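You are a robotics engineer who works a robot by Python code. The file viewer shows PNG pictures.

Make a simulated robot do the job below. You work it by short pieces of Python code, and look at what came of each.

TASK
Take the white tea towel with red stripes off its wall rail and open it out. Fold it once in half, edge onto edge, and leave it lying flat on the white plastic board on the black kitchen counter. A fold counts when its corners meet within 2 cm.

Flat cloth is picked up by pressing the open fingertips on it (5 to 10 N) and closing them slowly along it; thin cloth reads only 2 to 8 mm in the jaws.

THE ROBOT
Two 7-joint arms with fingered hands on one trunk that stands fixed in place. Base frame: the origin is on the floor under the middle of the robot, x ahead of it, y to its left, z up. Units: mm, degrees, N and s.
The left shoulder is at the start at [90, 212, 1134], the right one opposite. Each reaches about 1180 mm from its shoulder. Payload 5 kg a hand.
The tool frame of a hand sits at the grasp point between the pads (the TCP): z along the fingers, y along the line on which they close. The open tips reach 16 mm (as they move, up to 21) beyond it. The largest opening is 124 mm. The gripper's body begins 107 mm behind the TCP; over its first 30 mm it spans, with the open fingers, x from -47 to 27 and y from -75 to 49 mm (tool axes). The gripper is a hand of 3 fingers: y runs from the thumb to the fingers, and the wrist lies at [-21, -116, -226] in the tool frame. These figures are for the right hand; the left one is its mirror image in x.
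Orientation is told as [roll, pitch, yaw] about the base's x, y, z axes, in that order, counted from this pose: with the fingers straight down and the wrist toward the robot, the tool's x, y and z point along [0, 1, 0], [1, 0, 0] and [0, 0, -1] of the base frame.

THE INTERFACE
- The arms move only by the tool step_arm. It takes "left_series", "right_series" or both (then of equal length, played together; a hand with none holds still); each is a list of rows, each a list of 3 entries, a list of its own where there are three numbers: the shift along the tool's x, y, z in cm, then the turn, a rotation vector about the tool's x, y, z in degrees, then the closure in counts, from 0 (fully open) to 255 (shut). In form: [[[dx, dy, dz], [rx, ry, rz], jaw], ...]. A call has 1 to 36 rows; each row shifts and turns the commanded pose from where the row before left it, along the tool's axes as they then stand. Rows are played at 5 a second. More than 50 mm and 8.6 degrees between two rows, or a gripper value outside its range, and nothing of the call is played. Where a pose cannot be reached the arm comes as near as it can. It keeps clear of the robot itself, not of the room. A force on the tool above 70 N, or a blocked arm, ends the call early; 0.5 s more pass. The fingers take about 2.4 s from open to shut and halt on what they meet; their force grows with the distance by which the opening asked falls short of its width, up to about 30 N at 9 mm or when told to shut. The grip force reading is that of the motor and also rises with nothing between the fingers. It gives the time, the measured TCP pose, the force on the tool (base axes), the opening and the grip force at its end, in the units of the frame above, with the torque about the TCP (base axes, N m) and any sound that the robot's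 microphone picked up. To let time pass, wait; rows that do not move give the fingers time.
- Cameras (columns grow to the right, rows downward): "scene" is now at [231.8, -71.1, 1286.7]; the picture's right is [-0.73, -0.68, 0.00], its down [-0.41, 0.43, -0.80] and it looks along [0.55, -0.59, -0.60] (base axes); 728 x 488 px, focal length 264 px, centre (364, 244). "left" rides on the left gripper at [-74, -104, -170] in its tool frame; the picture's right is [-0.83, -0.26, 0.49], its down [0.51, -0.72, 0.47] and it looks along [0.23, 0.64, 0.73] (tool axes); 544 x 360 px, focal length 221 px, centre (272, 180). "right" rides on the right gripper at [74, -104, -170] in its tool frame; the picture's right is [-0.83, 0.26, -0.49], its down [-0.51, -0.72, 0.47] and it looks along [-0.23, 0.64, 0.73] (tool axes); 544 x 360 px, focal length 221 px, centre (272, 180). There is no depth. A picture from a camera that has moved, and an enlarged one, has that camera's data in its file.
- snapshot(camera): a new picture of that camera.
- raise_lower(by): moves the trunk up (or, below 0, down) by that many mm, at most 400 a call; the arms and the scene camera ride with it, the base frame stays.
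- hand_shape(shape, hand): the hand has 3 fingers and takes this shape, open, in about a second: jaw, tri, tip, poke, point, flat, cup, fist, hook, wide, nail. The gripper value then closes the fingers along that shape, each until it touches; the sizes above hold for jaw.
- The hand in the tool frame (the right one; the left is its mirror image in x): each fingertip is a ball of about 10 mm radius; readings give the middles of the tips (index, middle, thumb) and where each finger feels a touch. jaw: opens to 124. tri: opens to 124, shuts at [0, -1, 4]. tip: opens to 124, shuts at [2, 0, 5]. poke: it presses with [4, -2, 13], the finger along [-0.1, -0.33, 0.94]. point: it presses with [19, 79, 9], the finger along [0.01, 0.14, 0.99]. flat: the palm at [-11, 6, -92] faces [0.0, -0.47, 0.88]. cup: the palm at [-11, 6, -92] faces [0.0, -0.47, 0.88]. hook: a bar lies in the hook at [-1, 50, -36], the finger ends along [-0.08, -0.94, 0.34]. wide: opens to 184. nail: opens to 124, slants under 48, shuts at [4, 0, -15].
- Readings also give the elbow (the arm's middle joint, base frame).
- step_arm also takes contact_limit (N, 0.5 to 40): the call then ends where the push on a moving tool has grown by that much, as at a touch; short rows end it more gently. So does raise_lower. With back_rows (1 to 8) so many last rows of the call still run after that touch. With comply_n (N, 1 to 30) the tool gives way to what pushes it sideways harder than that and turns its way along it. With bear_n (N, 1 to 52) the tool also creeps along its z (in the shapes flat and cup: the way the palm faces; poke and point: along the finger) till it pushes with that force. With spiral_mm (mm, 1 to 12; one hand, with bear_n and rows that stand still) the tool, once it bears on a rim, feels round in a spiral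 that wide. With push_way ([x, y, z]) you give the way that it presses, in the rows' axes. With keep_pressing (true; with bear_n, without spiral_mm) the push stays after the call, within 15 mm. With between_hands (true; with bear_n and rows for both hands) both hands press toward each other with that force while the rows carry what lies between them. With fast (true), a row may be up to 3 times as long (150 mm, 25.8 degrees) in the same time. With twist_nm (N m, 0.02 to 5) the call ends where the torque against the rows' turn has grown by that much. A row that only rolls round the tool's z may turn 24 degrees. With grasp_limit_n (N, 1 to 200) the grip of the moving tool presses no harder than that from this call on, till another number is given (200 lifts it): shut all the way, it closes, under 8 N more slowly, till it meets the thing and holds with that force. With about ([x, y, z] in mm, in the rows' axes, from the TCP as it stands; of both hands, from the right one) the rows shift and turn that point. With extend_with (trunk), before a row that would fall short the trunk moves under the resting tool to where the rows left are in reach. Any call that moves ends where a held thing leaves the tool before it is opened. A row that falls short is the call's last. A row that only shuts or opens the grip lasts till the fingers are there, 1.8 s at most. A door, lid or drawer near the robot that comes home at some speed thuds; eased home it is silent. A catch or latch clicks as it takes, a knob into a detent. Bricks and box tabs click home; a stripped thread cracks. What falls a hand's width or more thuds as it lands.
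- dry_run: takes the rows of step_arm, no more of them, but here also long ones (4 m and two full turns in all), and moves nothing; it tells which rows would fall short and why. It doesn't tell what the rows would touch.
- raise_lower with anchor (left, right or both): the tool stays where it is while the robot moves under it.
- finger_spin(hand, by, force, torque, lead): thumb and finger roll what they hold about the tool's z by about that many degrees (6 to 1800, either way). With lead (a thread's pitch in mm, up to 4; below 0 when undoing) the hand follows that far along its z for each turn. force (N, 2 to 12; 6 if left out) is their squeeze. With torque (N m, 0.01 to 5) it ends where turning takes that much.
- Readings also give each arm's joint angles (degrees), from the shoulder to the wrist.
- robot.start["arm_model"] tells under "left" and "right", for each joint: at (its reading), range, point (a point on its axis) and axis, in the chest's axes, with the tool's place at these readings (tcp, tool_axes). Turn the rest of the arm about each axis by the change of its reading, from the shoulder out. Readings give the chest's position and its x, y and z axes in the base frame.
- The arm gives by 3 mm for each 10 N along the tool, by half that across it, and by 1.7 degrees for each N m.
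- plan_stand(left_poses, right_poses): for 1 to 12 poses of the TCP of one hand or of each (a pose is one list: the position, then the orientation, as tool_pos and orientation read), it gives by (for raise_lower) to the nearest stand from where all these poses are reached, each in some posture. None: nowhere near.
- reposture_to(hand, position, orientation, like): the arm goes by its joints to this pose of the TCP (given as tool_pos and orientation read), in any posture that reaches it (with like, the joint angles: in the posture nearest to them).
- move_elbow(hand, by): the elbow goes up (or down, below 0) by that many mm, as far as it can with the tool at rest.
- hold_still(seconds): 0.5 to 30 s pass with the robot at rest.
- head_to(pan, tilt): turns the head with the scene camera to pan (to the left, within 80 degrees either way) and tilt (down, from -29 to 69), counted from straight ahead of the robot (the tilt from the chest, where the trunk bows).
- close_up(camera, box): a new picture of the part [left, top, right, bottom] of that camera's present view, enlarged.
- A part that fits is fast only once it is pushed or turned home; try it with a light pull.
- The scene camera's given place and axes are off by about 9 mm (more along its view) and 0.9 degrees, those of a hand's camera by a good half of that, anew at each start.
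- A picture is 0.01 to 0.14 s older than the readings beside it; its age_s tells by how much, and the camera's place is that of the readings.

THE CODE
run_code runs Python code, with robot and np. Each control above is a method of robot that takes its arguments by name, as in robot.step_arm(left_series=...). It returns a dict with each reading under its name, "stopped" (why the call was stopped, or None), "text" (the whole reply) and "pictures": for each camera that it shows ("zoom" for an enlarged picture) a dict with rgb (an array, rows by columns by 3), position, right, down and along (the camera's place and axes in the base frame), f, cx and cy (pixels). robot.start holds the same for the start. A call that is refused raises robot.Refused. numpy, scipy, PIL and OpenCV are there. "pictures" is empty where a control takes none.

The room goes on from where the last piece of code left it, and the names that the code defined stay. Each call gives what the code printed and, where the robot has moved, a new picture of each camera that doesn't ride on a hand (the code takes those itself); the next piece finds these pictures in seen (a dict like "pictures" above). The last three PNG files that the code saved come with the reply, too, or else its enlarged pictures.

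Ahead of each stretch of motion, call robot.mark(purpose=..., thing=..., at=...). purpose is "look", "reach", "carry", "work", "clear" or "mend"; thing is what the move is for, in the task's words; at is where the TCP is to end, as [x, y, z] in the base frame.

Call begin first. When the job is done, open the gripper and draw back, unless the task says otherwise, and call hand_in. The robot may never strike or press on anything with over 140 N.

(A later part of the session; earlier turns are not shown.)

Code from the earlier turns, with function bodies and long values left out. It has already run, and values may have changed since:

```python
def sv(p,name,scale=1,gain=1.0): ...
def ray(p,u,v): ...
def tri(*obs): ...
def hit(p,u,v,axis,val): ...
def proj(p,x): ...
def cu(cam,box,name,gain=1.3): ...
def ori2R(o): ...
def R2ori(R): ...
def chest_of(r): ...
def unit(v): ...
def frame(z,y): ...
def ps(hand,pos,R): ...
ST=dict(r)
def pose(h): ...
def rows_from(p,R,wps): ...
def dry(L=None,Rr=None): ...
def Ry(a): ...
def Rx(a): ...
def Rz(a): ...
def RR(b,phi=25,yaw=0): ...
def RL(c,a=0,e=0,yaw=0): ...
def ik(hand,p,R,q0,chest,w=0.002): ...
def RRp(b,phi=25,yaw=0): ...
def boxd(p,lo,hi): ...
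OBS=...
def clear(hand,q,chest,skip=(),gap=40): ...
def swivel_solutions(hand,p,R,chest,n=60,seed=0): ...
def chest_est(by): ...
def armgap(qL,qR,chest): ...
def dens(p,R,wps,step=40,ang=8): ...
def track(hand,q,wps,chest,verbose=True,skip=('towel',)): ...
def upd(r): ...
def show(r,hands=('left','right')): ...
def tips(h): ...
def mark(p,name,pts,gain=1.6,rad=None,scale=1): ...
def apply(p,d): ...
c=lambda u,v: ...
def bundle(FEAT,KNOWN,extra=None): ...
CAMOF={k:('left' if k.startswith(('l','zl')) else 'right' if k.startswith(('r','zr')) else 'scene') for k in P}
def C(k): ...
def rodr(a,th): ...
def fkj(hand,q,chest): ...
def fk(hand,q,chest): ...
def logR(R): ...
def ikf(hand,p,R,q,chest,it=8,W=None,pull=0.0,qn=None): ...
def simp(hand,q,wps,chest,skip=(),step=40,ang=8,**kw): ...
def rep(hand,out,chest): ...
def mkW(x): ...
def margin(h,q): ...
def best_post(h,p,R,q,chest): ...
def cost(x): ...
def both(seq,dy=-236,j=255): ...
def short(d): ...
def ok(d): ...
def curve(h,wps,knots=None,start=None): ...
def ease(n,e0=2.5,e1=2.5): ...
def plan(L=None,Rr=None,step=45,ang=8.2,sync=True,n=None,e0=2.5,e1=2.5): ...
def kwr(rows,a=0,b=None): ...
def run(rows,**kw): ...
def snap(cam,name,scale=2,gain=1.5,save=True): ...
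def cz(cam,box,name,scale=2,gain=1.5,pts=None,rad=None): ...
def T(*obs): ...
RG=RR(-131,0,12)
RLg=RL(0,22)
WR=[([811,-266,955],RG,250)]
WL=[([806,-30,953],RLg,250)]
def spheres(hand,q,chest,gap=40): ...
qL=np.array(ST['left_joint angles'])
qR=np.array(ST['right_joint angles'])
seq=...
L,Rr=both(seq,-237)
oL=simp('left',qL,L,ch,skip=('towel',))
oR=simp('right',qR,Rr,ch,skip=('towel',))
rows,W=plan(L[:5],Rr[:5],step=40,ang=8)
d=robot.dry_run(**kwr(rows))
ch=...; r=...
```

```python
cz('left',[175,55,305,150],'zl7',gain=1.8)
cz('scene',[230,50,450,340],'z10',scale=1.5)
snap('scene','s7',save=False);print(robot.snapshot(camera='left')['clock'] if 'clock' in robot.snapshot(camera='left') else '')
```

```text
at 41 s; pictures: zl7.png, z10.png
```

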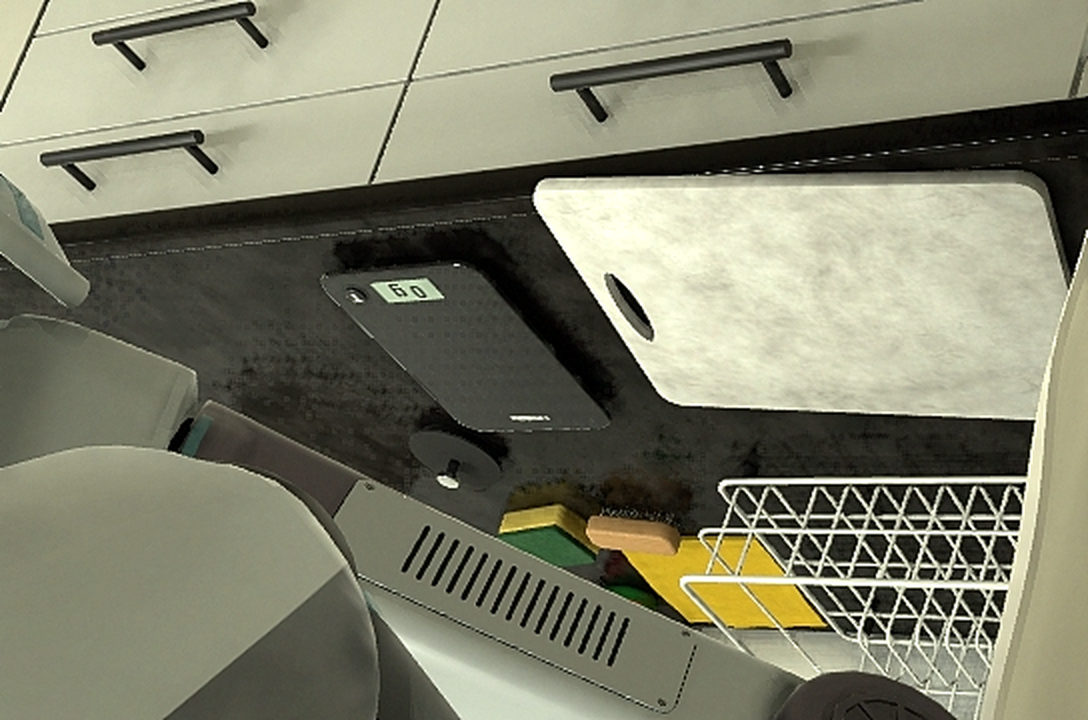

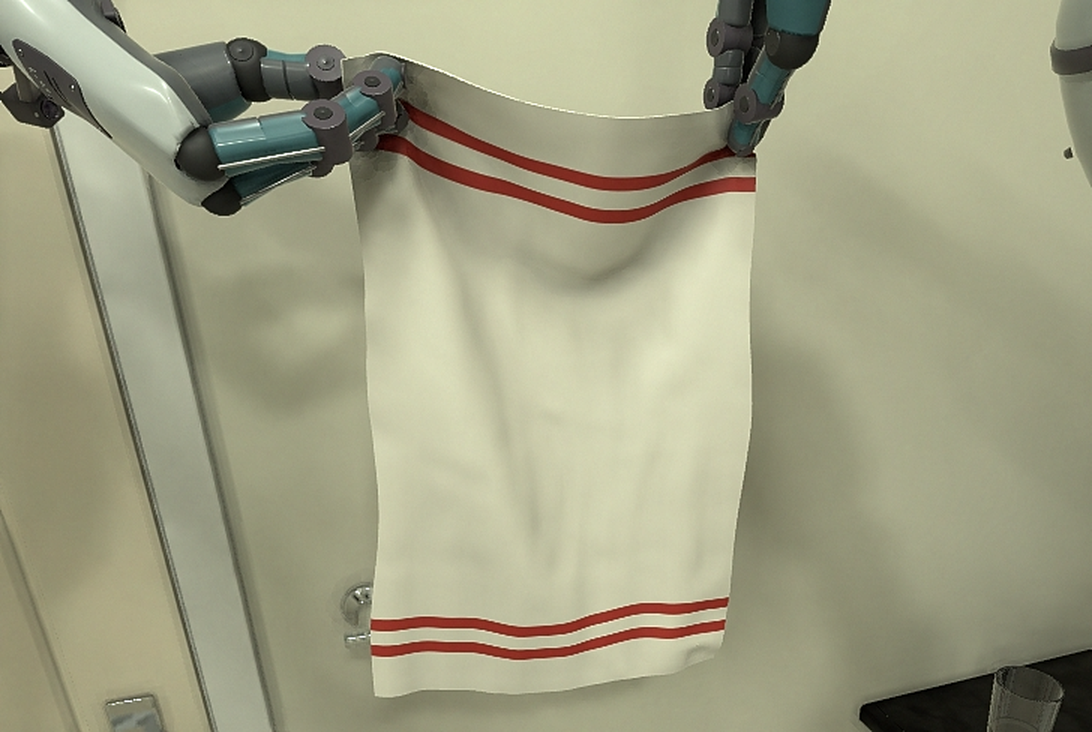

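```python
print('near+x corner',T(('zl7',1042/2,182/2),('z1',181,211),('z3',210,378)))
for h in (858,862,866):
    print(h,[hit(C('zl7'),u/2,v/2,2,h) for u,v in[(1043,180),(800,186),(528,190),(672,406),(1030,420),(607,275),(652,339)]])
print('scale',[hit(C('zl7'),u/2,v/2,2,875) for u,v in[(318,275),(470,262),(615,427),(465,430),(355,297)]])
print('rack',[hit(C('zl7'),u/2,v/2,2,875) for u,v in[(722,483),(1025,482)]],[hit(C('zl7'),u/2,v/2,1,-945) for u,v in[(722,483),(703,531),(683,580),(1010,580)]])
print('counter edge',[hit(C('zl7'),u/2,v/2,2,850) for u,v in[(100,258),(500,218),(1080,156)]])
print('towel',[hit(C('z10'),u/1.5,v/1.5,0,680) for u,v in[(374,697),(720,658),(343,60),(756,155),(371,620),(728,598),(380,135),(756,177)]])
print('tips',[t.round() for t in tips('left')],[t.round() for t in tips('right')])
```

```text
near+x corner (array([ 351.1, -660.7,  859. ]), [7.0, 3.4, 3.7])
858 [array([ 356. , -649.7,  858. ]), array([ 189.6, -632.9,  858. ]), array([ -21.5, -608.7,  858. ]), array([ -48.5, -868.8,  858. ]), array([ 266. , -903.6,  858. ]), array([ -11.4, -702.2,  858. ]), array([ -16.2, -779.7,  858. ])]
862 [array([ 358.3, -645.3,  862. ]), array([ 192.8, -628.5,  862. ]), array([ -17. , -604.5,  862. ]), array([ -43.9, -863.1,  862. ]), array([ 268.8, -897.8,  862. ]), array([  -7. , -697.5,  862. ]), array([ -11.8, -774.5,  862. ])]
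866 [array([ 360.7, -640.8,  866. ]), array([ 196.1, -624.1,  866. ]), array([ -12.6, -600.3,  866. ]), array([ -39.4, -857.4,  866. ]), array([ 271.7, -891.9,  866. ]), array([  -2.7, -692.8,  866. ]), array([  -7.4, -769.3,  866. ])]
scale [array([-259.4, -654.4,  875. ]), array([-103.4, -655.6,  875. ]), array([-103.9, -871.7,  875. ]), array([-270. , -869.4,  875. ]), array([-244.4, -683.2,  875. ])]
rack [array([ -42.6, -961. ,  875. ]), array([ 246.4, -964. ,  875. ])] [array([ -30.8, -945. ,  885.1]), array([ -35.4, -945. ,  933. ]), array([ -40.8, -945. ,  981.4]), array([ 264. , -945. ,  974.8])]
counter edge [array([-514. , -637.8,  850. ]), array([ -73.5, -641.3,  850. ]), array([ 380.8, -641.7,  850. ])]
towel [array([ 680. ,   20.6, 1178.5]), array([ 680. , -270.9, 1150.3]), array([ 680. ,  -17. , 1599.1]), array([ 680. , -279.9, 1556. ]), array([ 680. ,   14.2, 1244.4]), array([ 680. , -275.8, 1210.1]), array([ 680. ,  -32.2, 1561.8]), array([ 680. , -280.9, 1542.2])]
tips [array([ 686.,  -38., 1574.]), array([ 666.,  -39., 1590.]), array([ 683.,  -34., 1592.])] [array([ 688., -255., 1574.]), array([ 688., -278., 1575.]), array([ 676., -266., 1569.])]
at 41 s; pictures: none, as the robot has not moved
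```

```python
CAMOF['s3']='scene'
print('cabinet corner',T(('s3',662,139),('l7',731/2,483/2)))
cz('left',[280,200,390,290],'zl7b',gain=1.2)
print('cab s1',[hit(C('z4'),u,v,1,-950) for u,v in[(112,28),(400,12),(60,2)]],[hit(C('z4'),u,v,1,-1250) for u,v in[(190,68),(665,38)]])
print('handle',T(('zl7',790/2,47/2),('z1',357,420)),[hit(C('zl7'),u/2,v/2,1,-622) for u,v in[(553,82),(790,47)]])
cz('scene',[600,60,728,200],'z11',scale=1)
```

```text
cabinet corner (array([ 700.4, -992.1, 1508.4]), [4.6, 4.6])
cab s1 [array([ 623.6, -950. , 1478.4]), array([ 350.4, -950. , 1473.8]), array([ 671.3, -950. , 1499.6])] [array([  679.2, -1250. ,  1502.4]), array([   98.5, -1250. ,  1500. ])]
handle (array([ 152.5, -626.8,  748.8]), [2.7, 2.7]) [array([ -47.4, -622. ,  748.8]), array([ 155.3, -622. ,  750.1])]
at 45 s; pictures: zl7b.png, z11.png
```

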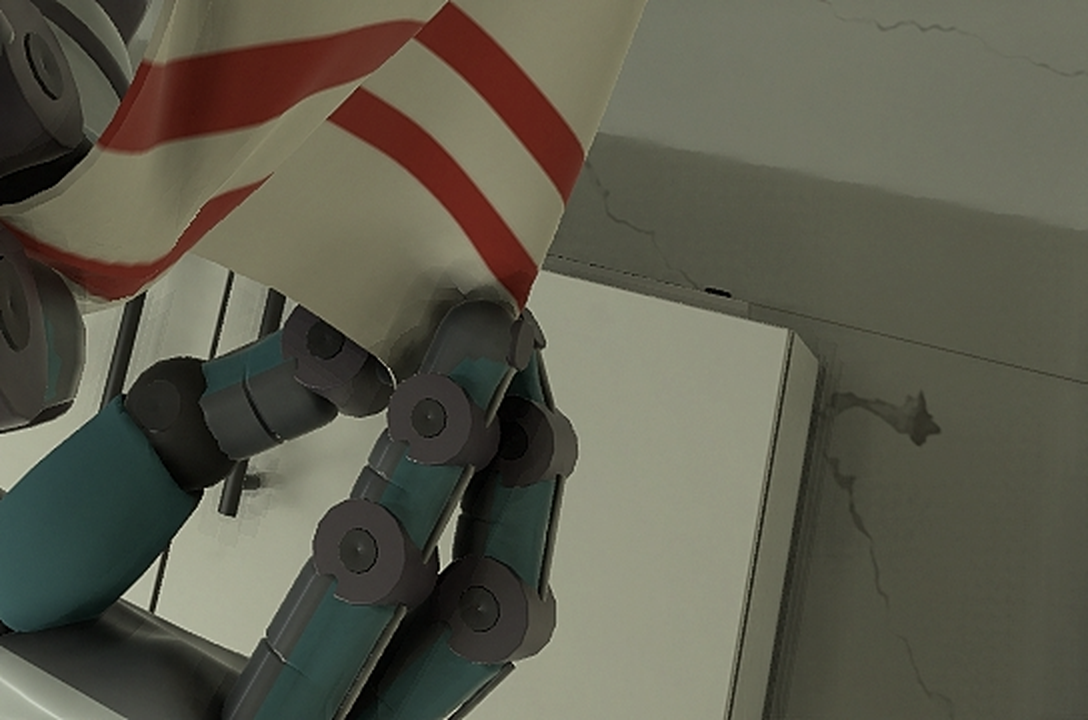

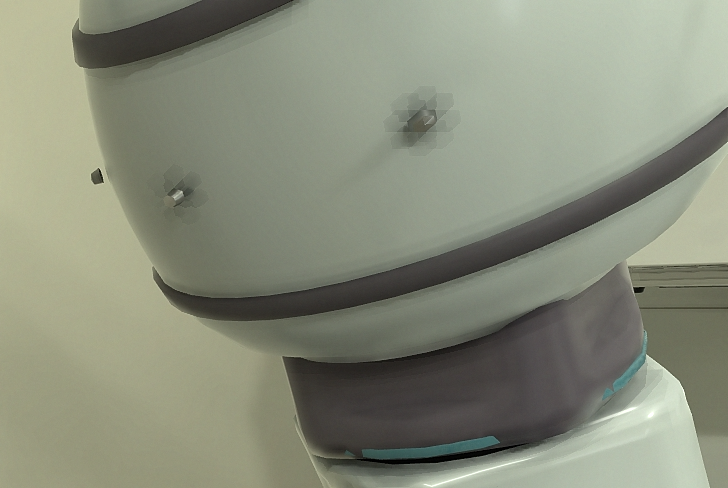

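```python
OBS.update({'cabinet':([-1500,-1300,1495],[720,-955,2300]),'rack':([-50,-1280,850],[350,-940,995]),'scale':([-272,-873,850],[-100,-652,876]),'handles':([-60,-660,200],[165,-615,760]),'board':([-46,-912,850],[355,-607,861])})
OBS.pop('towel',None)
def spheres(hand,q,chest,gap=40):
    t,R,pts=fk(hand,q,chest);S=[]
    for s in np.linspace(0.3,1,5):S.append((*(pts[1]+s*(pts[3]-pts[1])),66))
    for s,rad in zip(np.linspace(0.2,1,5),(55,55,76,70,62)):S.append((*(pts[3]+s*(pts[5]-pts[3])),rad))
    m=1 if hand=='right' else -1
    g=gap/2+10
    for x,y,z,rad in [(-21,-116,-226,62),(-10,-70,-165,42),(-10,-13,-120,45),(74,-104,-170,28),(0,-g,3,11),(8,g,4,11),(-16,g,4,11),(0,-(g+60)/2-5,-55,18),(-4,(g+40)/2+5,-55,22)]:
        S.append((*(t+R@np.array([m*x,y,z])),rad))
    return np.array(S)
PIN=np.array([0,-2,4.5])
def both(seq,j=255):
    L=[];Rr=[]
    for x,y,z,w,l,r_ in seq:
        A=RL(*l);B=RR(*r_);L.append((np.array([x,y,z])-A@PIN,A,j));Rr.append((np.array([x,y-w,z])-B@PIN,B,j))
    return L,Rr
def check(L,Rr,v=True):
    ch=chest_of(ST)
    oL=simp('left',np.array(ST['left_joint angles']),L,ch);oR=simp('right',np.array(ST['right_joint angles']),Rr,ch)
    if v:rep('left',oL,ch);rep('right',oR,ch)
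    print([armgap(a['q'],b['q'],ch) for a,b in zip([a for a in oL if a['last']],[a for a in oR if a['last']])])
    print(short(dry(L,Rr)))
seq=[
 (480,-230,1510,242,(155,-8),(-18,2,-5)),
 (350,-420,1410,244,(172,-8),(-8,4,-15)),
 (328,-560,1335,244,(180,-5),(-5,5,-20)),
 (328,-617,1315,244,(180,-5),(-5,5,-20)),
 (200,-617,1150,244,(178,0),(-5,5,-20)),
 (70,-616,1030,244,(175,0),(-5,5,-20)),
 (-30,-614,940,244,(170,0),(-8,5,-20)),
 (-95,-612,895,244,(165,0),(-10,5,-20)),
 (100,-615,1045,244,(190,-5),(10,5,-15)),
 (305,-619,885,244,(235,-20),(35,3,-10))]
L,Rr=both(seq);check(L,Rr)
```

```text
l [ 478. -226. 1509.] [ 91.   4. -29. 110. -69.  76.  56.] err 0 elb [ 513.  225. 1176.] (95, 'frame', 13)
   l [ 347. -416. 1410.] [ 81. -10. -48. 115. -90.  56.  74.] err 0 elb [ 472.  105. 1103.] (271, 'lever', 4)
   l [ 326. -556. 1335.] [ 75. -21. -58.  99. -90.  50.  64.] err 0 elb [ 418.   15. 1068.] (291, 'rail', 4)
   l [ 326. -613. 1315.] [ 79. -23. -63.  91. -84.  43.  57.] err 0 elb [ 425.   -4. 1098.] (287, 'pothandle', 15)
   l [ 198. -612. 1150.] [ 65. -20. -79.  96. -88.  38.  48.] err 0 elb [ 364.   17. 1000.] (214, 'pothandle', 17)
   l [  68. -612. 1030.] [  55.  -19.  -94.   98. -101.   28.   49.] err 0 elb [303.  24. 945.] (149, 'board', 15)
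   l [ -32. -610.  940.] [  47.  -19. -105.   94. -115.   23.   50.] err 0 elb [240.  22. 909.] (58, 'board', 15)
   l [ -97. -608.  894.] [  39.  -19. -109.   91. -128.   23.   51.] err 0 elb [184.  21. 888.] (27, 'counter', 15)
   l [  98. -611. 1045.] [ 52. -17. -92.  98. -96.  21.  53.] err 0 elb [289.  40. 928.] (44, 'scale', 15)
   l [ 303. -615.  888.] [ 36. -15. -69.  75. -60.  30.  38.] err 0 elb [186.  52. 875.] (7, 'board', 14)
   r [ 481. -472. 1515.] [  98.   74.  -11.  119.   78. -112.   33.] err 0 elb [ 198. -668. 1312.] (219, 'wall', 16)
   r [ 351. -664. 1415.] [   4.   75.   82.  116.   78. -115.   15.] err 0 elb [  31. -683. 1220.] (229, 'cabinet', 7)
   r [ 330. -804. 1340.] [   0.   68.   83.  105.   66. -110.   -2.] err 0 elb [   6. -668. 1168.] (118, 'cabinet', 12)
   r [ 330. -861. 1320.] [  -0.   68.   83.   97.   64. -106.   -9.] err 0 elb [   4. -668. 1168.] (72, 'cabinet', 12)
   r [ 202. -861. 1155.] [  -3.   46.   90.  106.   61. -105.  -24.] err 0 elb [ -68. -580. 1024.] (77, 'cabinet', 9)
   r [  72. -860. 1035.] [  -6.   31.   99.  105.   62. -102.  -40.] err 0 elb [-124. -489.  958.] (61, 'rack', 16)
   r [ -29. -858.  945.] [ -7.  23. 105.  99.  65. -98. -56.] err 0 elb [-152. -427.  930.] (51, 'rack', 16)
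   r [ -94. -856.  900.] [ -8.  20. 109.  92.  68. -97. -65.] err 0 elb [-168. -404.  927.] (8, 'scale', 14)
   r [ 103. -859. 1049.] [ -10.   39.   91.  103.   59. -110.  -37.] err 0 elb [-127. -541. 1008.] (37, 'scale', 14)
   r [ 309. -864.  888.] [   2.   55.   45.   81.   51. -101.  -25.] err 0 elb [  -6. -617. 1058.] (-8, 'hob', 18)
[(184, 16, 13), (160, 16, 13), (152, 16, 13), (141, 16, 7), (108, 16, 7), (62, 18, 5), (27, 18, 5), (7, 12, 4), (77, 12, 2), (170, 16, 7)]
left hand would fall short: row 8 (row 8: the arm would meet the other arm; short by 51.0 mm and 3.0 degrees; another posture of the arm reaches the last pose; with extend_with the robot looks for a place from which the rows are in reach)
at 49 s; pictures: scene
```

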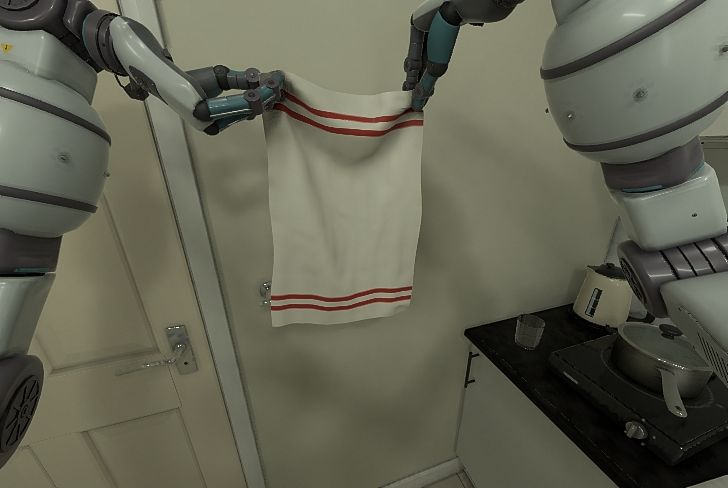

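```python
rows,W=plan(L[:4],Rr[:4],step=42,ang=8,e0=3,e1=5);print(len(rows['left']))
d=robot.dry_run(**kwr(rows));print(short(d))
if ok(d):
    robot.mark(purpose='carry',thing='tea towel',at=[330,-861,1320])
    r=run(rows)
    r=robot.head_to(pan=-70,tilt=38);upd(r);ch=chest_of(ST)
    snap('left','l8');snap('right','r8')
```

```text
23
every row is in reach
t 57.4 stopped None chest [33.9, -0.8, 1312.9]
left [328.4, -614.4, 1314.6] [90.1, -0.2, -174.6] F [-0.3, 0.0, -0.5] w 0.0 gf 30.6 
    q [103.1, -15.5, -80.8, 90.8, -39.6, 19.9, 34.3] elb [498.2, 51.1, 1255.8]
right [326.6, -860.4, 1325.3] [-5.1, -4.8, -20.0] F [0.1, -0.2, -0.1] w 0.0 gf 30.3 
    q [109.8, 118.5, -60.5, 96.9, 90.3, -76.8, -2.5] elb [-149.7, -643.5, 1323.9]
at 61 s; pictures: scene, l8.png, r8.png
```

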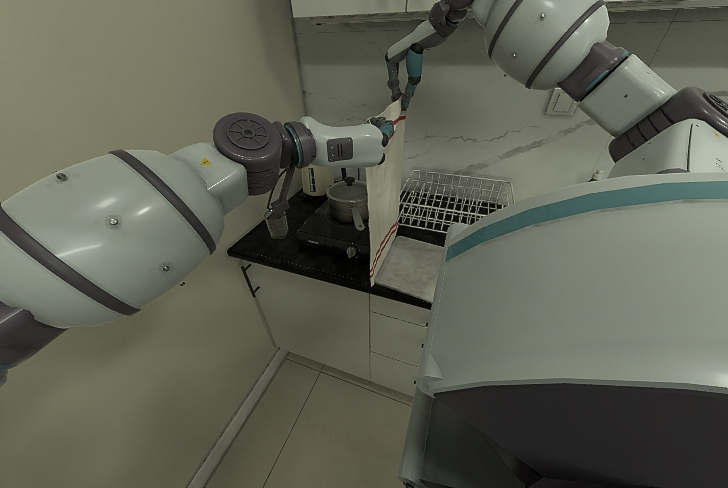

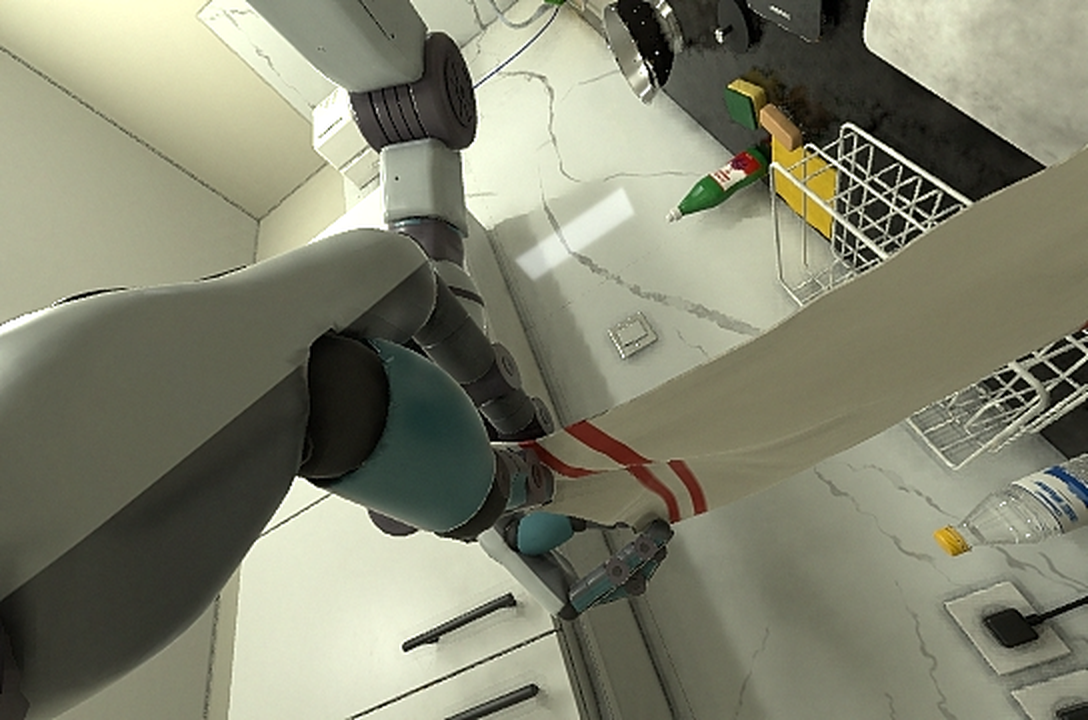

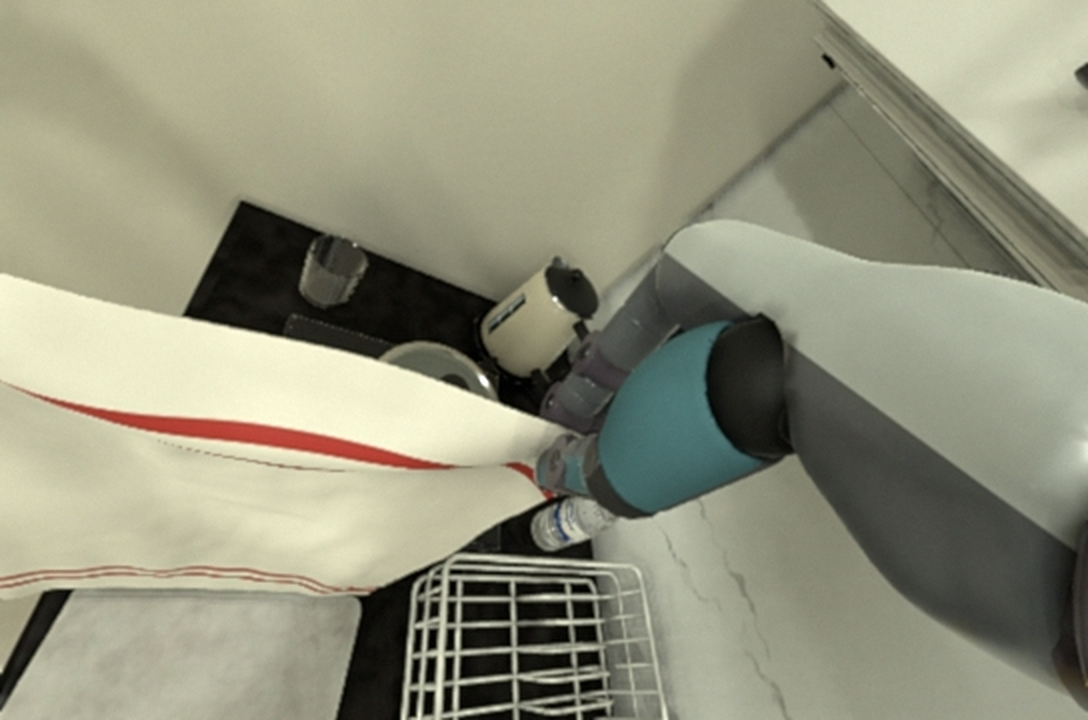

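```python
cz('scene',[330,200,460,310],'z12',scale=1.3)
cz('right',[0,250,220,360],'zr8',gain=1.2)
cz('scene',[350,70,450,160],'z13',scale=1.3)
print(ST['left_tool_pos'],ST['right_tool_pos'],[t.round() for t in tips('left')],[t.round() for t in tips('right')])
check(L[4:],Rr[4:])
```

```text
[328.3, -614.0, 1314.4] [326.5, -859.9, 1325.6] [array([ 327., -619., 1305.]), array([ 326., -620., 1330.]), array([ 338., -616., 1317.])] [array([ 336., -854., 1319.]), array([ 326., -875., 1323.]), array([ 319., -859., 1321.])]
   l [ 198. -612. 1150.] [ 90. -18. -94.  97. -46.  14.  26.] err 0 elb [ 467.   28. 1148.] (214, 'pothandle', 17)
   l [  68. -612. 1030.] [  79.  -23. -107.   98.  -90.    4.   58.] err 1 elb [ 412.   -7. 1075.] (149, 'board', 15)
   l [ -32. -610.  940.] [  57.  -22. -111.   94. -123.   14.   67.] err 0 elb [299.  -1. 953.] (58, 'board', 15)
   l [ -97. -608.  894.] [  46.  -22. -114.   91. -134.   18.   65.] err 0 elb [227.   2. 911.] (27, 'counter', 15)
   l [  98. -611. 1045.] [  77.  -21. -107.   98.  -99.   -5.   77.] err 0 elb [ 413.   10. 1061.] (44, 'scale', 15)
   l [ 303. -615.  888.] [  81.  -20. -121.   75. -102.  -39.  133.] err 0 elb [ 427.   22. 1073.] (7, 'board', 14)
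   r [ 202. -861. 1155.] [119. 137. -83. 107.  92. -62. -13.] err 0 elb [-272. -563. 1262.] (77, 'cabinet', 9)
   r [  72. -860. 1035.] [  89.  147. -101.  105.  135.  -27.  -52.] err 0 elb [-305. -503. 1440.] (61, 'rack', 16)
   r [ -29. -858.  945.] [  91.  147. -116.   98.  164.  -26.  -89.] err 15 elb [-315. -500. 1416.] (46, 'rack', 16)
   r [ -94. -856.  900.] [  98.  147. -122.   89.  164.  -33.  -95.] err 40 elb [-327. -498. 1370.] (4, 'scale', 14)
   r [ 103. -859. 1049.] [ 55. 139. -93. 103. 164. -26. -69.] err 21 elb [-142. -554. 1581.] (37, 'scale', 14)
   r [ 309. -864.  888.] [ -5. 117. -44.  81. 153. -34. -40.] err 0 elb [ 161. -649. 1472.] (-8, 'hob', 18)
[(154, 16, 13), (155, 16, 13), (157, 16, 13), (169, 16, 13), (172, 8, 19), (189, 16, 13)]
right hand would fall short: row 3, 4, 5 (row 3: joint 2, 5 at its end (1 is at the shoulder); short by 34.0 mm and 1.0 degrees; another posture of the arm reaches the last pose; with extend_with the robot looks for a place from which the rows are in reach)
at 68 s; pictures: scene, z12.png, zr8.png, z13.png
```

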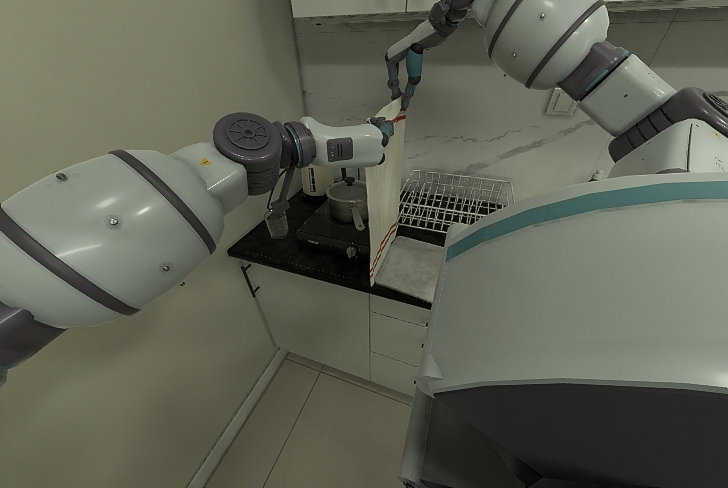

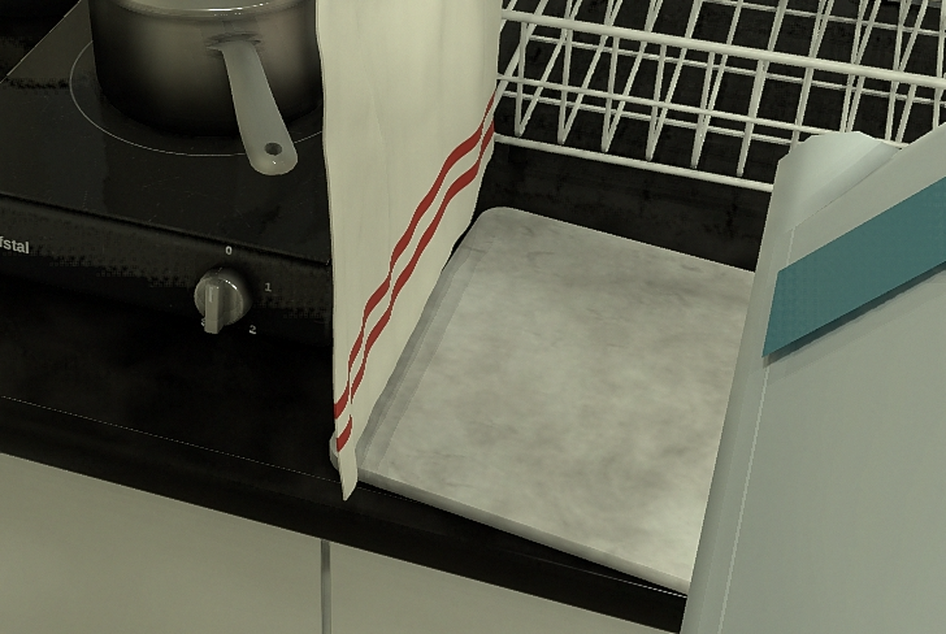

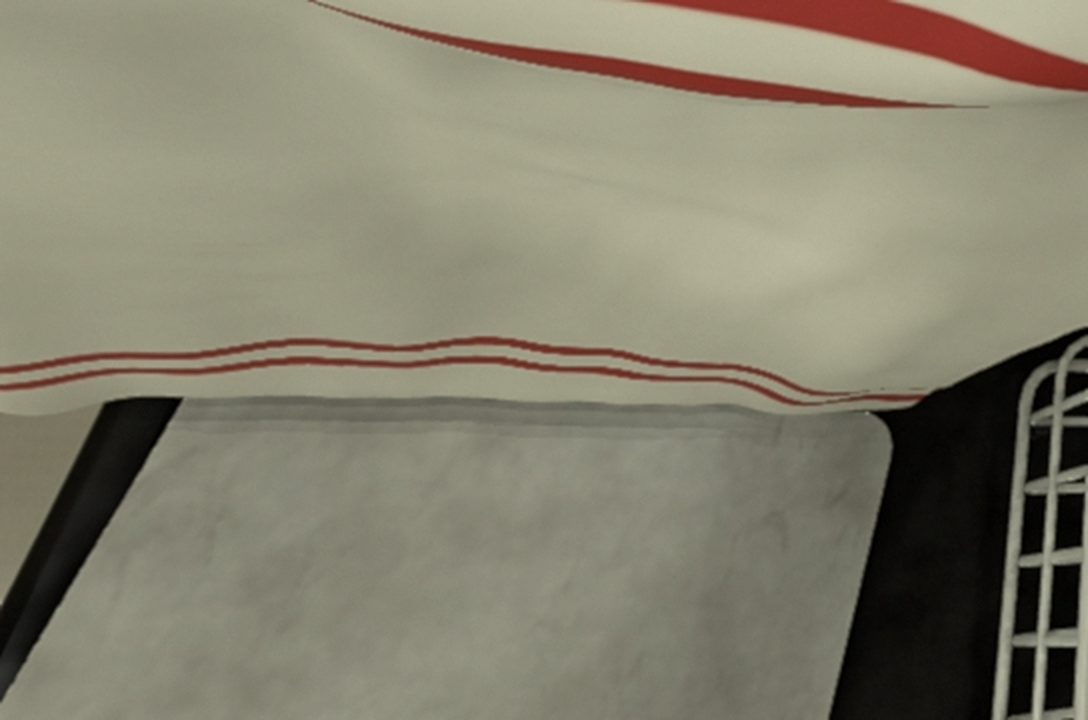

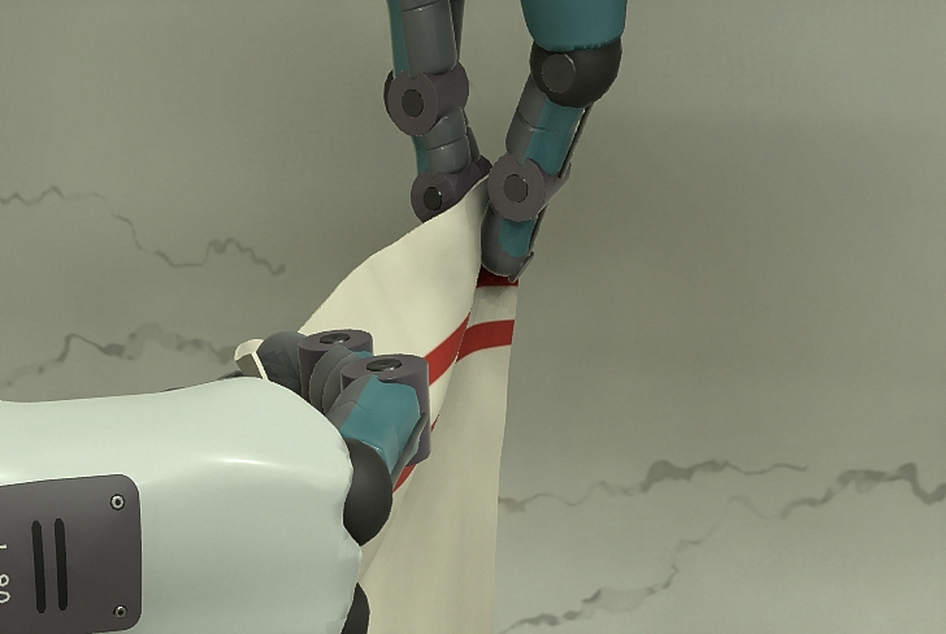

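```python
print('near bottom',T(('z12',346/1.3,499/1.3),('r8',0,298)),hit(C('z12'),346/1.3,499/1.3,1,-597))
print('far stripe',T(('z12',493/1.3,127/1.3),('zr8',920/2,400/2)),'far corner',T(('z12',472/1.3,222/1.3),('zr8',900/2,410/2)))
print('bottom edge',[hit(C('zr8'),u/2,v/2,2,882) for u,v in[(20,414),(130,399),(400,399),(720,404),(800,413),(900,410)]])
print('board edges r8',[hit(C('zr8'),u/2,v/2,2,860) for u,v in[(180,402),(0,697),(890,445),(828,718)]],'counter front',[hit(C('zr8'),u/2,v/2,2,830) for u,v in[(103,403),(0,607)]])
print('board z12',[hit(C('z12'),u/1.3,v/1.3,2,860) for u,v in[(360,466),(688,584),(505,206),(755,270)]])
def layseq(b,phi,yaw):
    return [(200,-617,1150,246,(178,0),((b-5)/2,(phi+5)/2,(yaw-20)/2)),
 (70,-616,1030,246,(175,0),(b,phi,yaw)),
 (-30,-614,940,246,(170,0),(b,phi,yaw)),
 (-95,-612,895,246,(165,0),(b,phi,yaw)),
 (100,-615,1045,246,(190,-5),(15,5,-20)),
 (305,-619,885,246,(235,-20),(35,3,-10))]
for b in (-10,0,10):
  for phi in (5,15):
    for yaw in (-20,-35,-50):
        L,Rr=both(layseq(b,phi,yaw));print(b,phi,yaw,short(dry(L,Rr))[:120])
```

```text
near bottom (array([ 321.9, -608.8,  880.5]), [1.9, 1.9]) [ 319.8 -597.   893.9]
far stripe (array([ 322.6, -898.1,  928.1]), [2.1, 2.1]) far corner (array([ 333.3, -915.5,  837.7]), [5.0, 5.0])
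bottom edge [array([ 319.8, -614.2,  882. ]), array([ 324.6, -639.1,  882. ]), array([ 325.3, -714.1,  882. ]), array([ 324.5, -826. ,  882. ]), array([ 321.1, -859.5,  882. ]), array([ 322.6, -903.5,  882. ])]
board edges r8 [array([ 326.7, -649.3,  860. ]), array([ 241.9, -639.6,  860. ]), array([ 310.4, -907.4,  860. ]), array([ 208.7, -897.9,  860. ])] counter front [array([ 330.1, -624. ,  830. ]), array([ 267.3, -624.1,  830. ])]
board z12 [array([ 330.7, -652.2,  860. ]), array([ 151. , -629.4,  860. ]), array([ 315.5, -910.2,  860. ]), array([ 151.3, -894.6,  860. ])]
-10 5 -20 right hand would fall short: row 3, 4, 5 (row 3: joint 2, 5 at its end (1 is at the shoulder); short by 101.0 mm and 0.0
-10 5 -35 right hand would fall short: row 3, 4, 5 (row 3: joint 2, 5 at its end (1 is at the shoulder); short by 112.0 mm and 0.0
-10 5 -50 every row is in reach
-10 15 -20 right hand would fall short: row 2, 3, 4, 5 (row 2: joint 2, 5 at its end (1 is at the shoulder); short by 22.0 mm and 1
-10 15 -35 every row is in reach
-10 15 -50 every row is in reach
0 5 -20 every row is in reach
0 5 -35 every row is in reach
0 5 -50 every row is in reach
0 15 -20 right hand would fall short: row 4 (row 4: joint 2, 5 at its end (1 is at the shoulder); short by 31.0 mm and 0.0 degree
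0 15 -35 every row is in reach
0 15 -50 every row is in reach
10 5 -20 every row is in reach
10 5 -35 every row is in reach
10 5 -50 every row is in reach
10 15 -20 every row is in reach
10 15 -35 every row is in reach
10 15 -50 every row is in reach
at 76 s; pictures: scene
```

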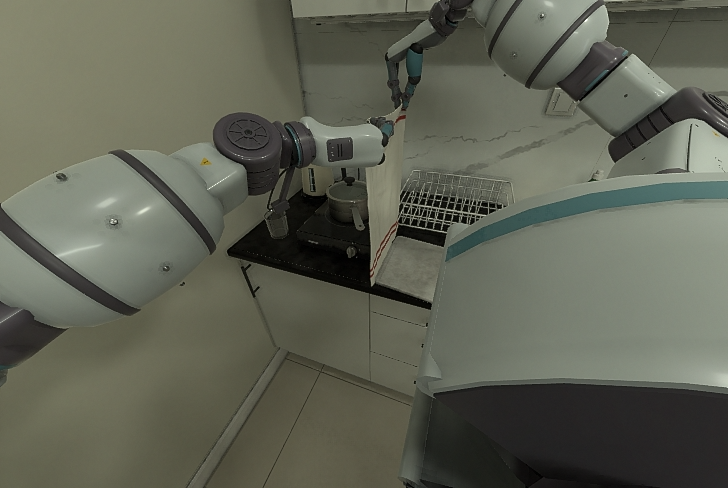

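```python
seq=[(308,-608,1294,245,(180,-5),(-3,5,-20)),
 (262,-606,1256,245,(179,-3),(0,5,-22)),
 (158,-608,1158,245,(177,0),(3,5,-24)),
 (8,-610,1010,245,(174,0),(4,5,-25)),
 (-70,-611,934,245,(170,0),(4,5,-25)),
 (-104,-611,902,245,(168,0),(3,5,-25))]
L,Rr=both(seq)
rows,W=plan(L,Rr,step=28,ang=8,e0=3,e1=4);print(len(rows['left']))
L2,R2=both([(100,-612,1045,245,(190,-5),(15,5,-20)),(290,-612,885,245,(235,-20),(35,3,-10))])
d=dry(W['left']+L2,W['right']+R2);print(short(d))
if ok(d):
    robot.mark(purpose='work',thing='tea towel (open it out on the board)',at=[-104,-856,905])
    r=run(rows);ch=chest_of(ST)
    snap('left','l9');snap('right','r9',gain=1.2)
```

```text
25
left hand would fall short: row 20, 21, 22, 23, 24, 25, 26 (row 20: the arm would meet the other arm; short by 22.0 mm and 1.0 degrees; another posture of the arm reaches the last pose; with extend_with the robot looks for a place from which the rows are in reach)
at 79 s; pictures: scene
```

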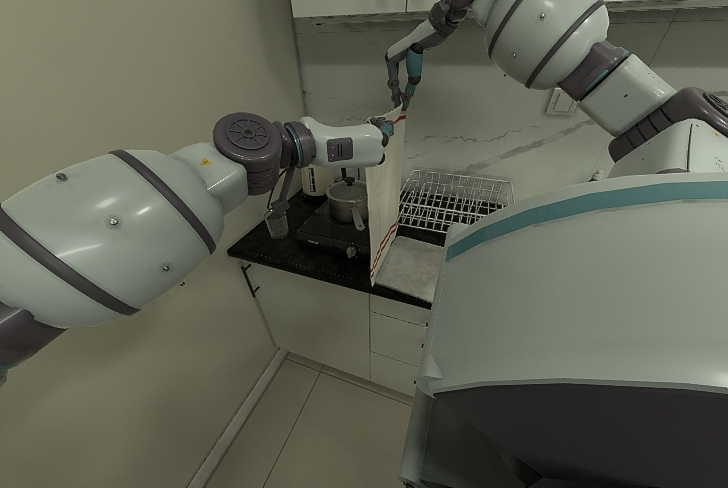

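```python
def layseq(b1,b2,phi,yaw):
    f=lambda s,b:(b,5+(phi-5)*s,-20+(yaw+20)*s)
    return [(308,-608,1294,245,(180,-5),f(0.05,-5)),
 (262,-606,1256,245,(179,-3),f(0.2,(b1-5)/2)),
 (158,-608,1158,245,(177,0),f(0.5,b1)),
 (8,-610,1010,245,(174,0),f(0.9,(b1+b2)/2)),
 (-70,-611,934,245,(170,0),f(1,b2)),
 (-104,-611,902,245,(168,0),f(1,b2))]
for b1,b2 in ((-12,-12),(-10,0),(-10,8),(-5,0),(-5,8),(0,0),(5,8),(10,10)):
  for phi,yaw in ((5,-15),(5,-25),(12,-25),(0,-20)):
    L,Rr=both(layseq(b1,b2,phi,yaw));rows,W=plan(L,Rr,step=28,ang=8,e0=3,e1=4)
    o=simp('right',np.array(ST['right_joint angles']),W['right']+R2,ch);k=[a for a in o if a['last']]
    d=dry(W['left']+L2,W['right']+R2)
    print(b1,b2,phi,yaw,k[-3]['q'].round(),fk('right',k[-3]['q'],ch)[2][3].round(),round(max(a['e'] for a in o)),short(d)[:25],short(d).split('(')[1][:50] if not ok(d) else '')
```

```text
-12 -12 5 -15 [ 170.  147.  -65.   72.   67. -109.  -74.] [-155. -500.  983.] 88 left hand would fall shor row 20: the arm would meet the other arm; short by
-12 -12 5 -25 [ 170.  147.  -64.   74.   64. -106.  -67.] [-155. -500.  983.] 113 left hand would fall shor row 20: the arm would meet the other arm; short by
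-12 -12 12 -25 [ 170.  147.  -65.   76.   63. -103.  -69.] [-155. -500.  983.] 137 left hand would fall shor row 20: the arm would meet the other arm; short by
-12 -12 0 -20 [ 170.  147.  -65.   72.   67. -109.  -69.] [-155. -500.  983.] 83 left hand would fall shor row 20: the arm would meet the other arm; short by
-10 0 5 -15 [ 170.  147.  -70.   78.   59. -111.  -70.] [-152. -501.  982.] 77 left hand would fall shor row 20: the arm would meet the other arm; short by
-10 0 5 -25 [ 170.  147.  -70.   80.   56. -108.  -61.] [-152. -501.  982.] 94 left hand would fall shor row 20: the arm would meet the other arm; short by
-10 0 12 -25 [ 170.  147.  -71.   81.   54. -106.  -64.] [-151. -501.  982.] 118 left hand would fall shor row 20: the arm would meet the other arm; short by
-10 0 0 -20 [ 170.  147.  -70.   78.   59. -111.  -64.] [-152. -501.  982.] 69 left hand would fall shor row 20: the arm would meet the other arm; short by
-10 8 5 -15 [ 170.  147.  -73.   82.   53. -112.  -68.] [-150. -502.  981.] 68 left hand would fall shor row 20: the arm would meet the other arm; short by
-10 8 5 -25 [ 170.  147.  -74.   83.   50. -110.  -59.] [-150. -502.  981.] 80 left hand would fall shor row 20: the arm would meet the other arm; short by
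-10 8 12 -25 [ 170.  147.  -75.   85.   48. -108.  -61.] [-149. -502.  981.] 103 left hand would fall shor row 20: the arm would meet the other arm; short by
-10 8 0 -20 [ 170.  147.  -73.   81.   53. -112.  -61.] [-150. -502.  981.] 58 left hand would fall shor row 20: the arm would meet the other arm; short by
-5 0 5 -15 [ 170.  147.  -70.   78.   59. -111.  -70.] [-152. -501.  982.] 77 left hand would fall shor row 20: the arm would meet the other arm; short by
-5 0 5 -25 [ 170.  147.  -70.   80.   56. -108.  -61.] [-152. -501.  982.] 94 left hand would fall shor row 20: the arm would meet the other arm; short by
-5 0 12 -25 [ 170.  147.  -71.   81.   54. -106.  -64.] [-151. -501.  982.] 118 left hand would fall shor row 20: the arm would meet the other arm; short by
-5 0 0 -20 [ 170.  147.  -70.   78.   59. -111.  -64.] [-152. -501.  982.] 69 left hand would fall shor row 20: the arm would meet the other arm; short by
-5 8 5 -15 [ 170.  147.  -73.   82.   53. -112.  -68.] [-150. -502.  981.] 68 left hand would fall shor row 20: the arm would meet the other arm; short by
-5 8 5 -25 [ 170.  147.  -74.   83.   50. -110.  -59.] [-150. -502.  981.] 80 left hand would fall shor row 20: the arm would meet the other arm; short by
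-5 8 12 -25 [ 170.  147.  -75.   85.   48. -108.  -61.] [-149. -502.  981.] 103 left hand would fall shor row 20: the arm would meet the other arm; short by
-5 8 0 -20 [ 170.  147.  -73.   81.   53. -112.  -61.] [-150. -502.  981.] 58 left hand would fall shor row 20: the arm would meet the other arm; short by
0 0 5 -15 [ 170.  147.  -70.   78.   59. -111.  -70.] [-152. -501.  982.] 77 left hand would fall shor row 20: the arm would meet the other arm; short by
0 0 5 -25 [ 170.  147.  -70.   80.   56. -108.  -61.] [-152. -501.  982.] 94 left hand would fall shor row 20: the arm would meet the other arm; short by
0 0 12 -25 [ 170.  147.  -71.   81.   54. -106.  -64.] [-151. -501.  982.] 118 left hand would fall shor row 20: the arm would meet the other arm; short by
0 0 0 -20 [ 170.  147.  -70.   78.   59. -111.  -64.] [-152. -501.  982.] 69 left hand would fall shor row 20: the arm would meet the other arm; short by
5 8 5 -15 [  94.  147. -117.   93.  138.  -35.  -73.] [-320. -500. 1399.] 0 left hand would fall shor row 20: the arm would meet the other arm; short by
5 8 5 -25 [ 170.  147.  -74.   83.   50. -110.  -59.] [-150. -502.  981.] 80 left hand would fall shor row 20: the arm would meet the other arm; short by
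5 8 12 -25 [ 170.  147.  -75.   85.   48. -108.  -61.] [-149. -502.  981.] 103 left hand would fall shor row 20: the arm would meet the other arm; short by
5 8 0 -20 [  97.  147. -116.   91.  135.  -39.  -65.] [-324. -500. 1382.] 0 every row is in reach 
10 10 5 -15 [  95.  147. -116.   93.  132.  -36.  -68.] [-321. -500. 1394.] 0 every row is in reach 
10 10 5 -25 [  92.  147. -117.   96.  129.  -30.  -56.] [-318. -500. 1409.] 0 every row is in reach 
10 10 12 -25 [  88.  147. -118.  100.  123.  -21.  -52.] [-310. -499. 1434.] 0 every row is in reach 
10 10 0 -20 [  98.  147. -115.   91.  130.  -41.  -61.] [-325. -500. 1375.] 0 every row is in reach
at 99 s; pictures: scene
```

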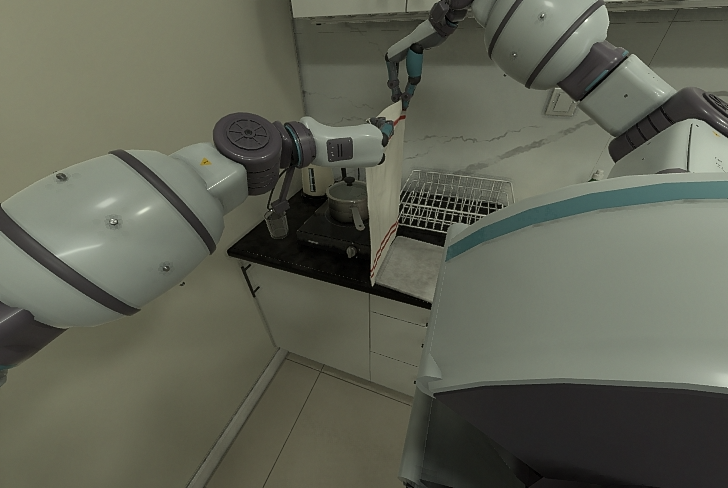

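```python
for b1,b2 in ((12,8),(20,8),(16,7)):
    L,Rr=both(layseq(b1,b2,4,-20));rows,W=plan(L,Rr,step=28,ang=8,e0=3,e1=4)
    o=simp('right',np.array(ST['right_joint angles']),W['right']+R2,ch);k=[a for a in o if a['last']]
    d=dry(W['left']+L2,W['right']+R2);print(b1,b2,k[-3]['q'].round(),fk('right',k[-3]['q'],ch)[2][3].round(),round(max(a['e'] for a in o)),min(a['c'] for a in k[:-2]),short(d)[:80])
print([a['c'] for a in k[:8]])
if ok(d) and ok(robot.dry_run(**kwr(rows))):
    robot.mark(purpose='work',thing='tea towel (open it out on the board)',at=[-104,-856,905])
    r=run(rows);ch=chest_of(ST)
    snap('left','l9');snap('right','r9',gain=1.2)
```

```text
12 8 [  93.  147. -118.   94.  137.  -33.  -67.] [-319. -500. 1403.] 0 (15, 'scale', 16) every row is in reach
20 8 [  93.  147. -118.   94.  137.  -33.  -67.] [-319. -500. 1403.] 0 (15, 'scale', 16) every row is in reach
16 7 [  93.  147. -118.   94.  140.  -32.  -70.] [-319. -499. 1406.] 0 (15, 'scale', 16) every row is in reach
[(75, 'cabinet', 12), (84, 'cabinet', 9), (83, 'cabinet', 9), (77, 'cabinet', 9), (69, 'cabinet', 9), (64, 'cabinet', 9), (62, 'cabinet', 9), (65, 'cabinet', 9)]
t 110.5 stopped None chest [33.9, -0.4, 1313.0]
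left [-103.1, -604.8, 900.1] [90.0, 12.0, 179.9] F [-0.1, -0.3, 0.4] w 0.0 gf 30.4 
    q [17.6, -15.0, -93.6, 91.3, -124.8, 40.8, 26.1] elb [30.2, 52.3, 853.1]
right [-97.7, -858.2, 902.2] [-4.1, 6.9, -19.9] F [0.1, 0.7, 0.1] w 0.0 gf 30.0 
    q [94.1, 146.9, -117.9, 93.2, 137.9, -32.5, -68.9] elb [-319.7, -500.4, 1398.9]
at 112 s; pictures: scene, l9.png, r9.png
```

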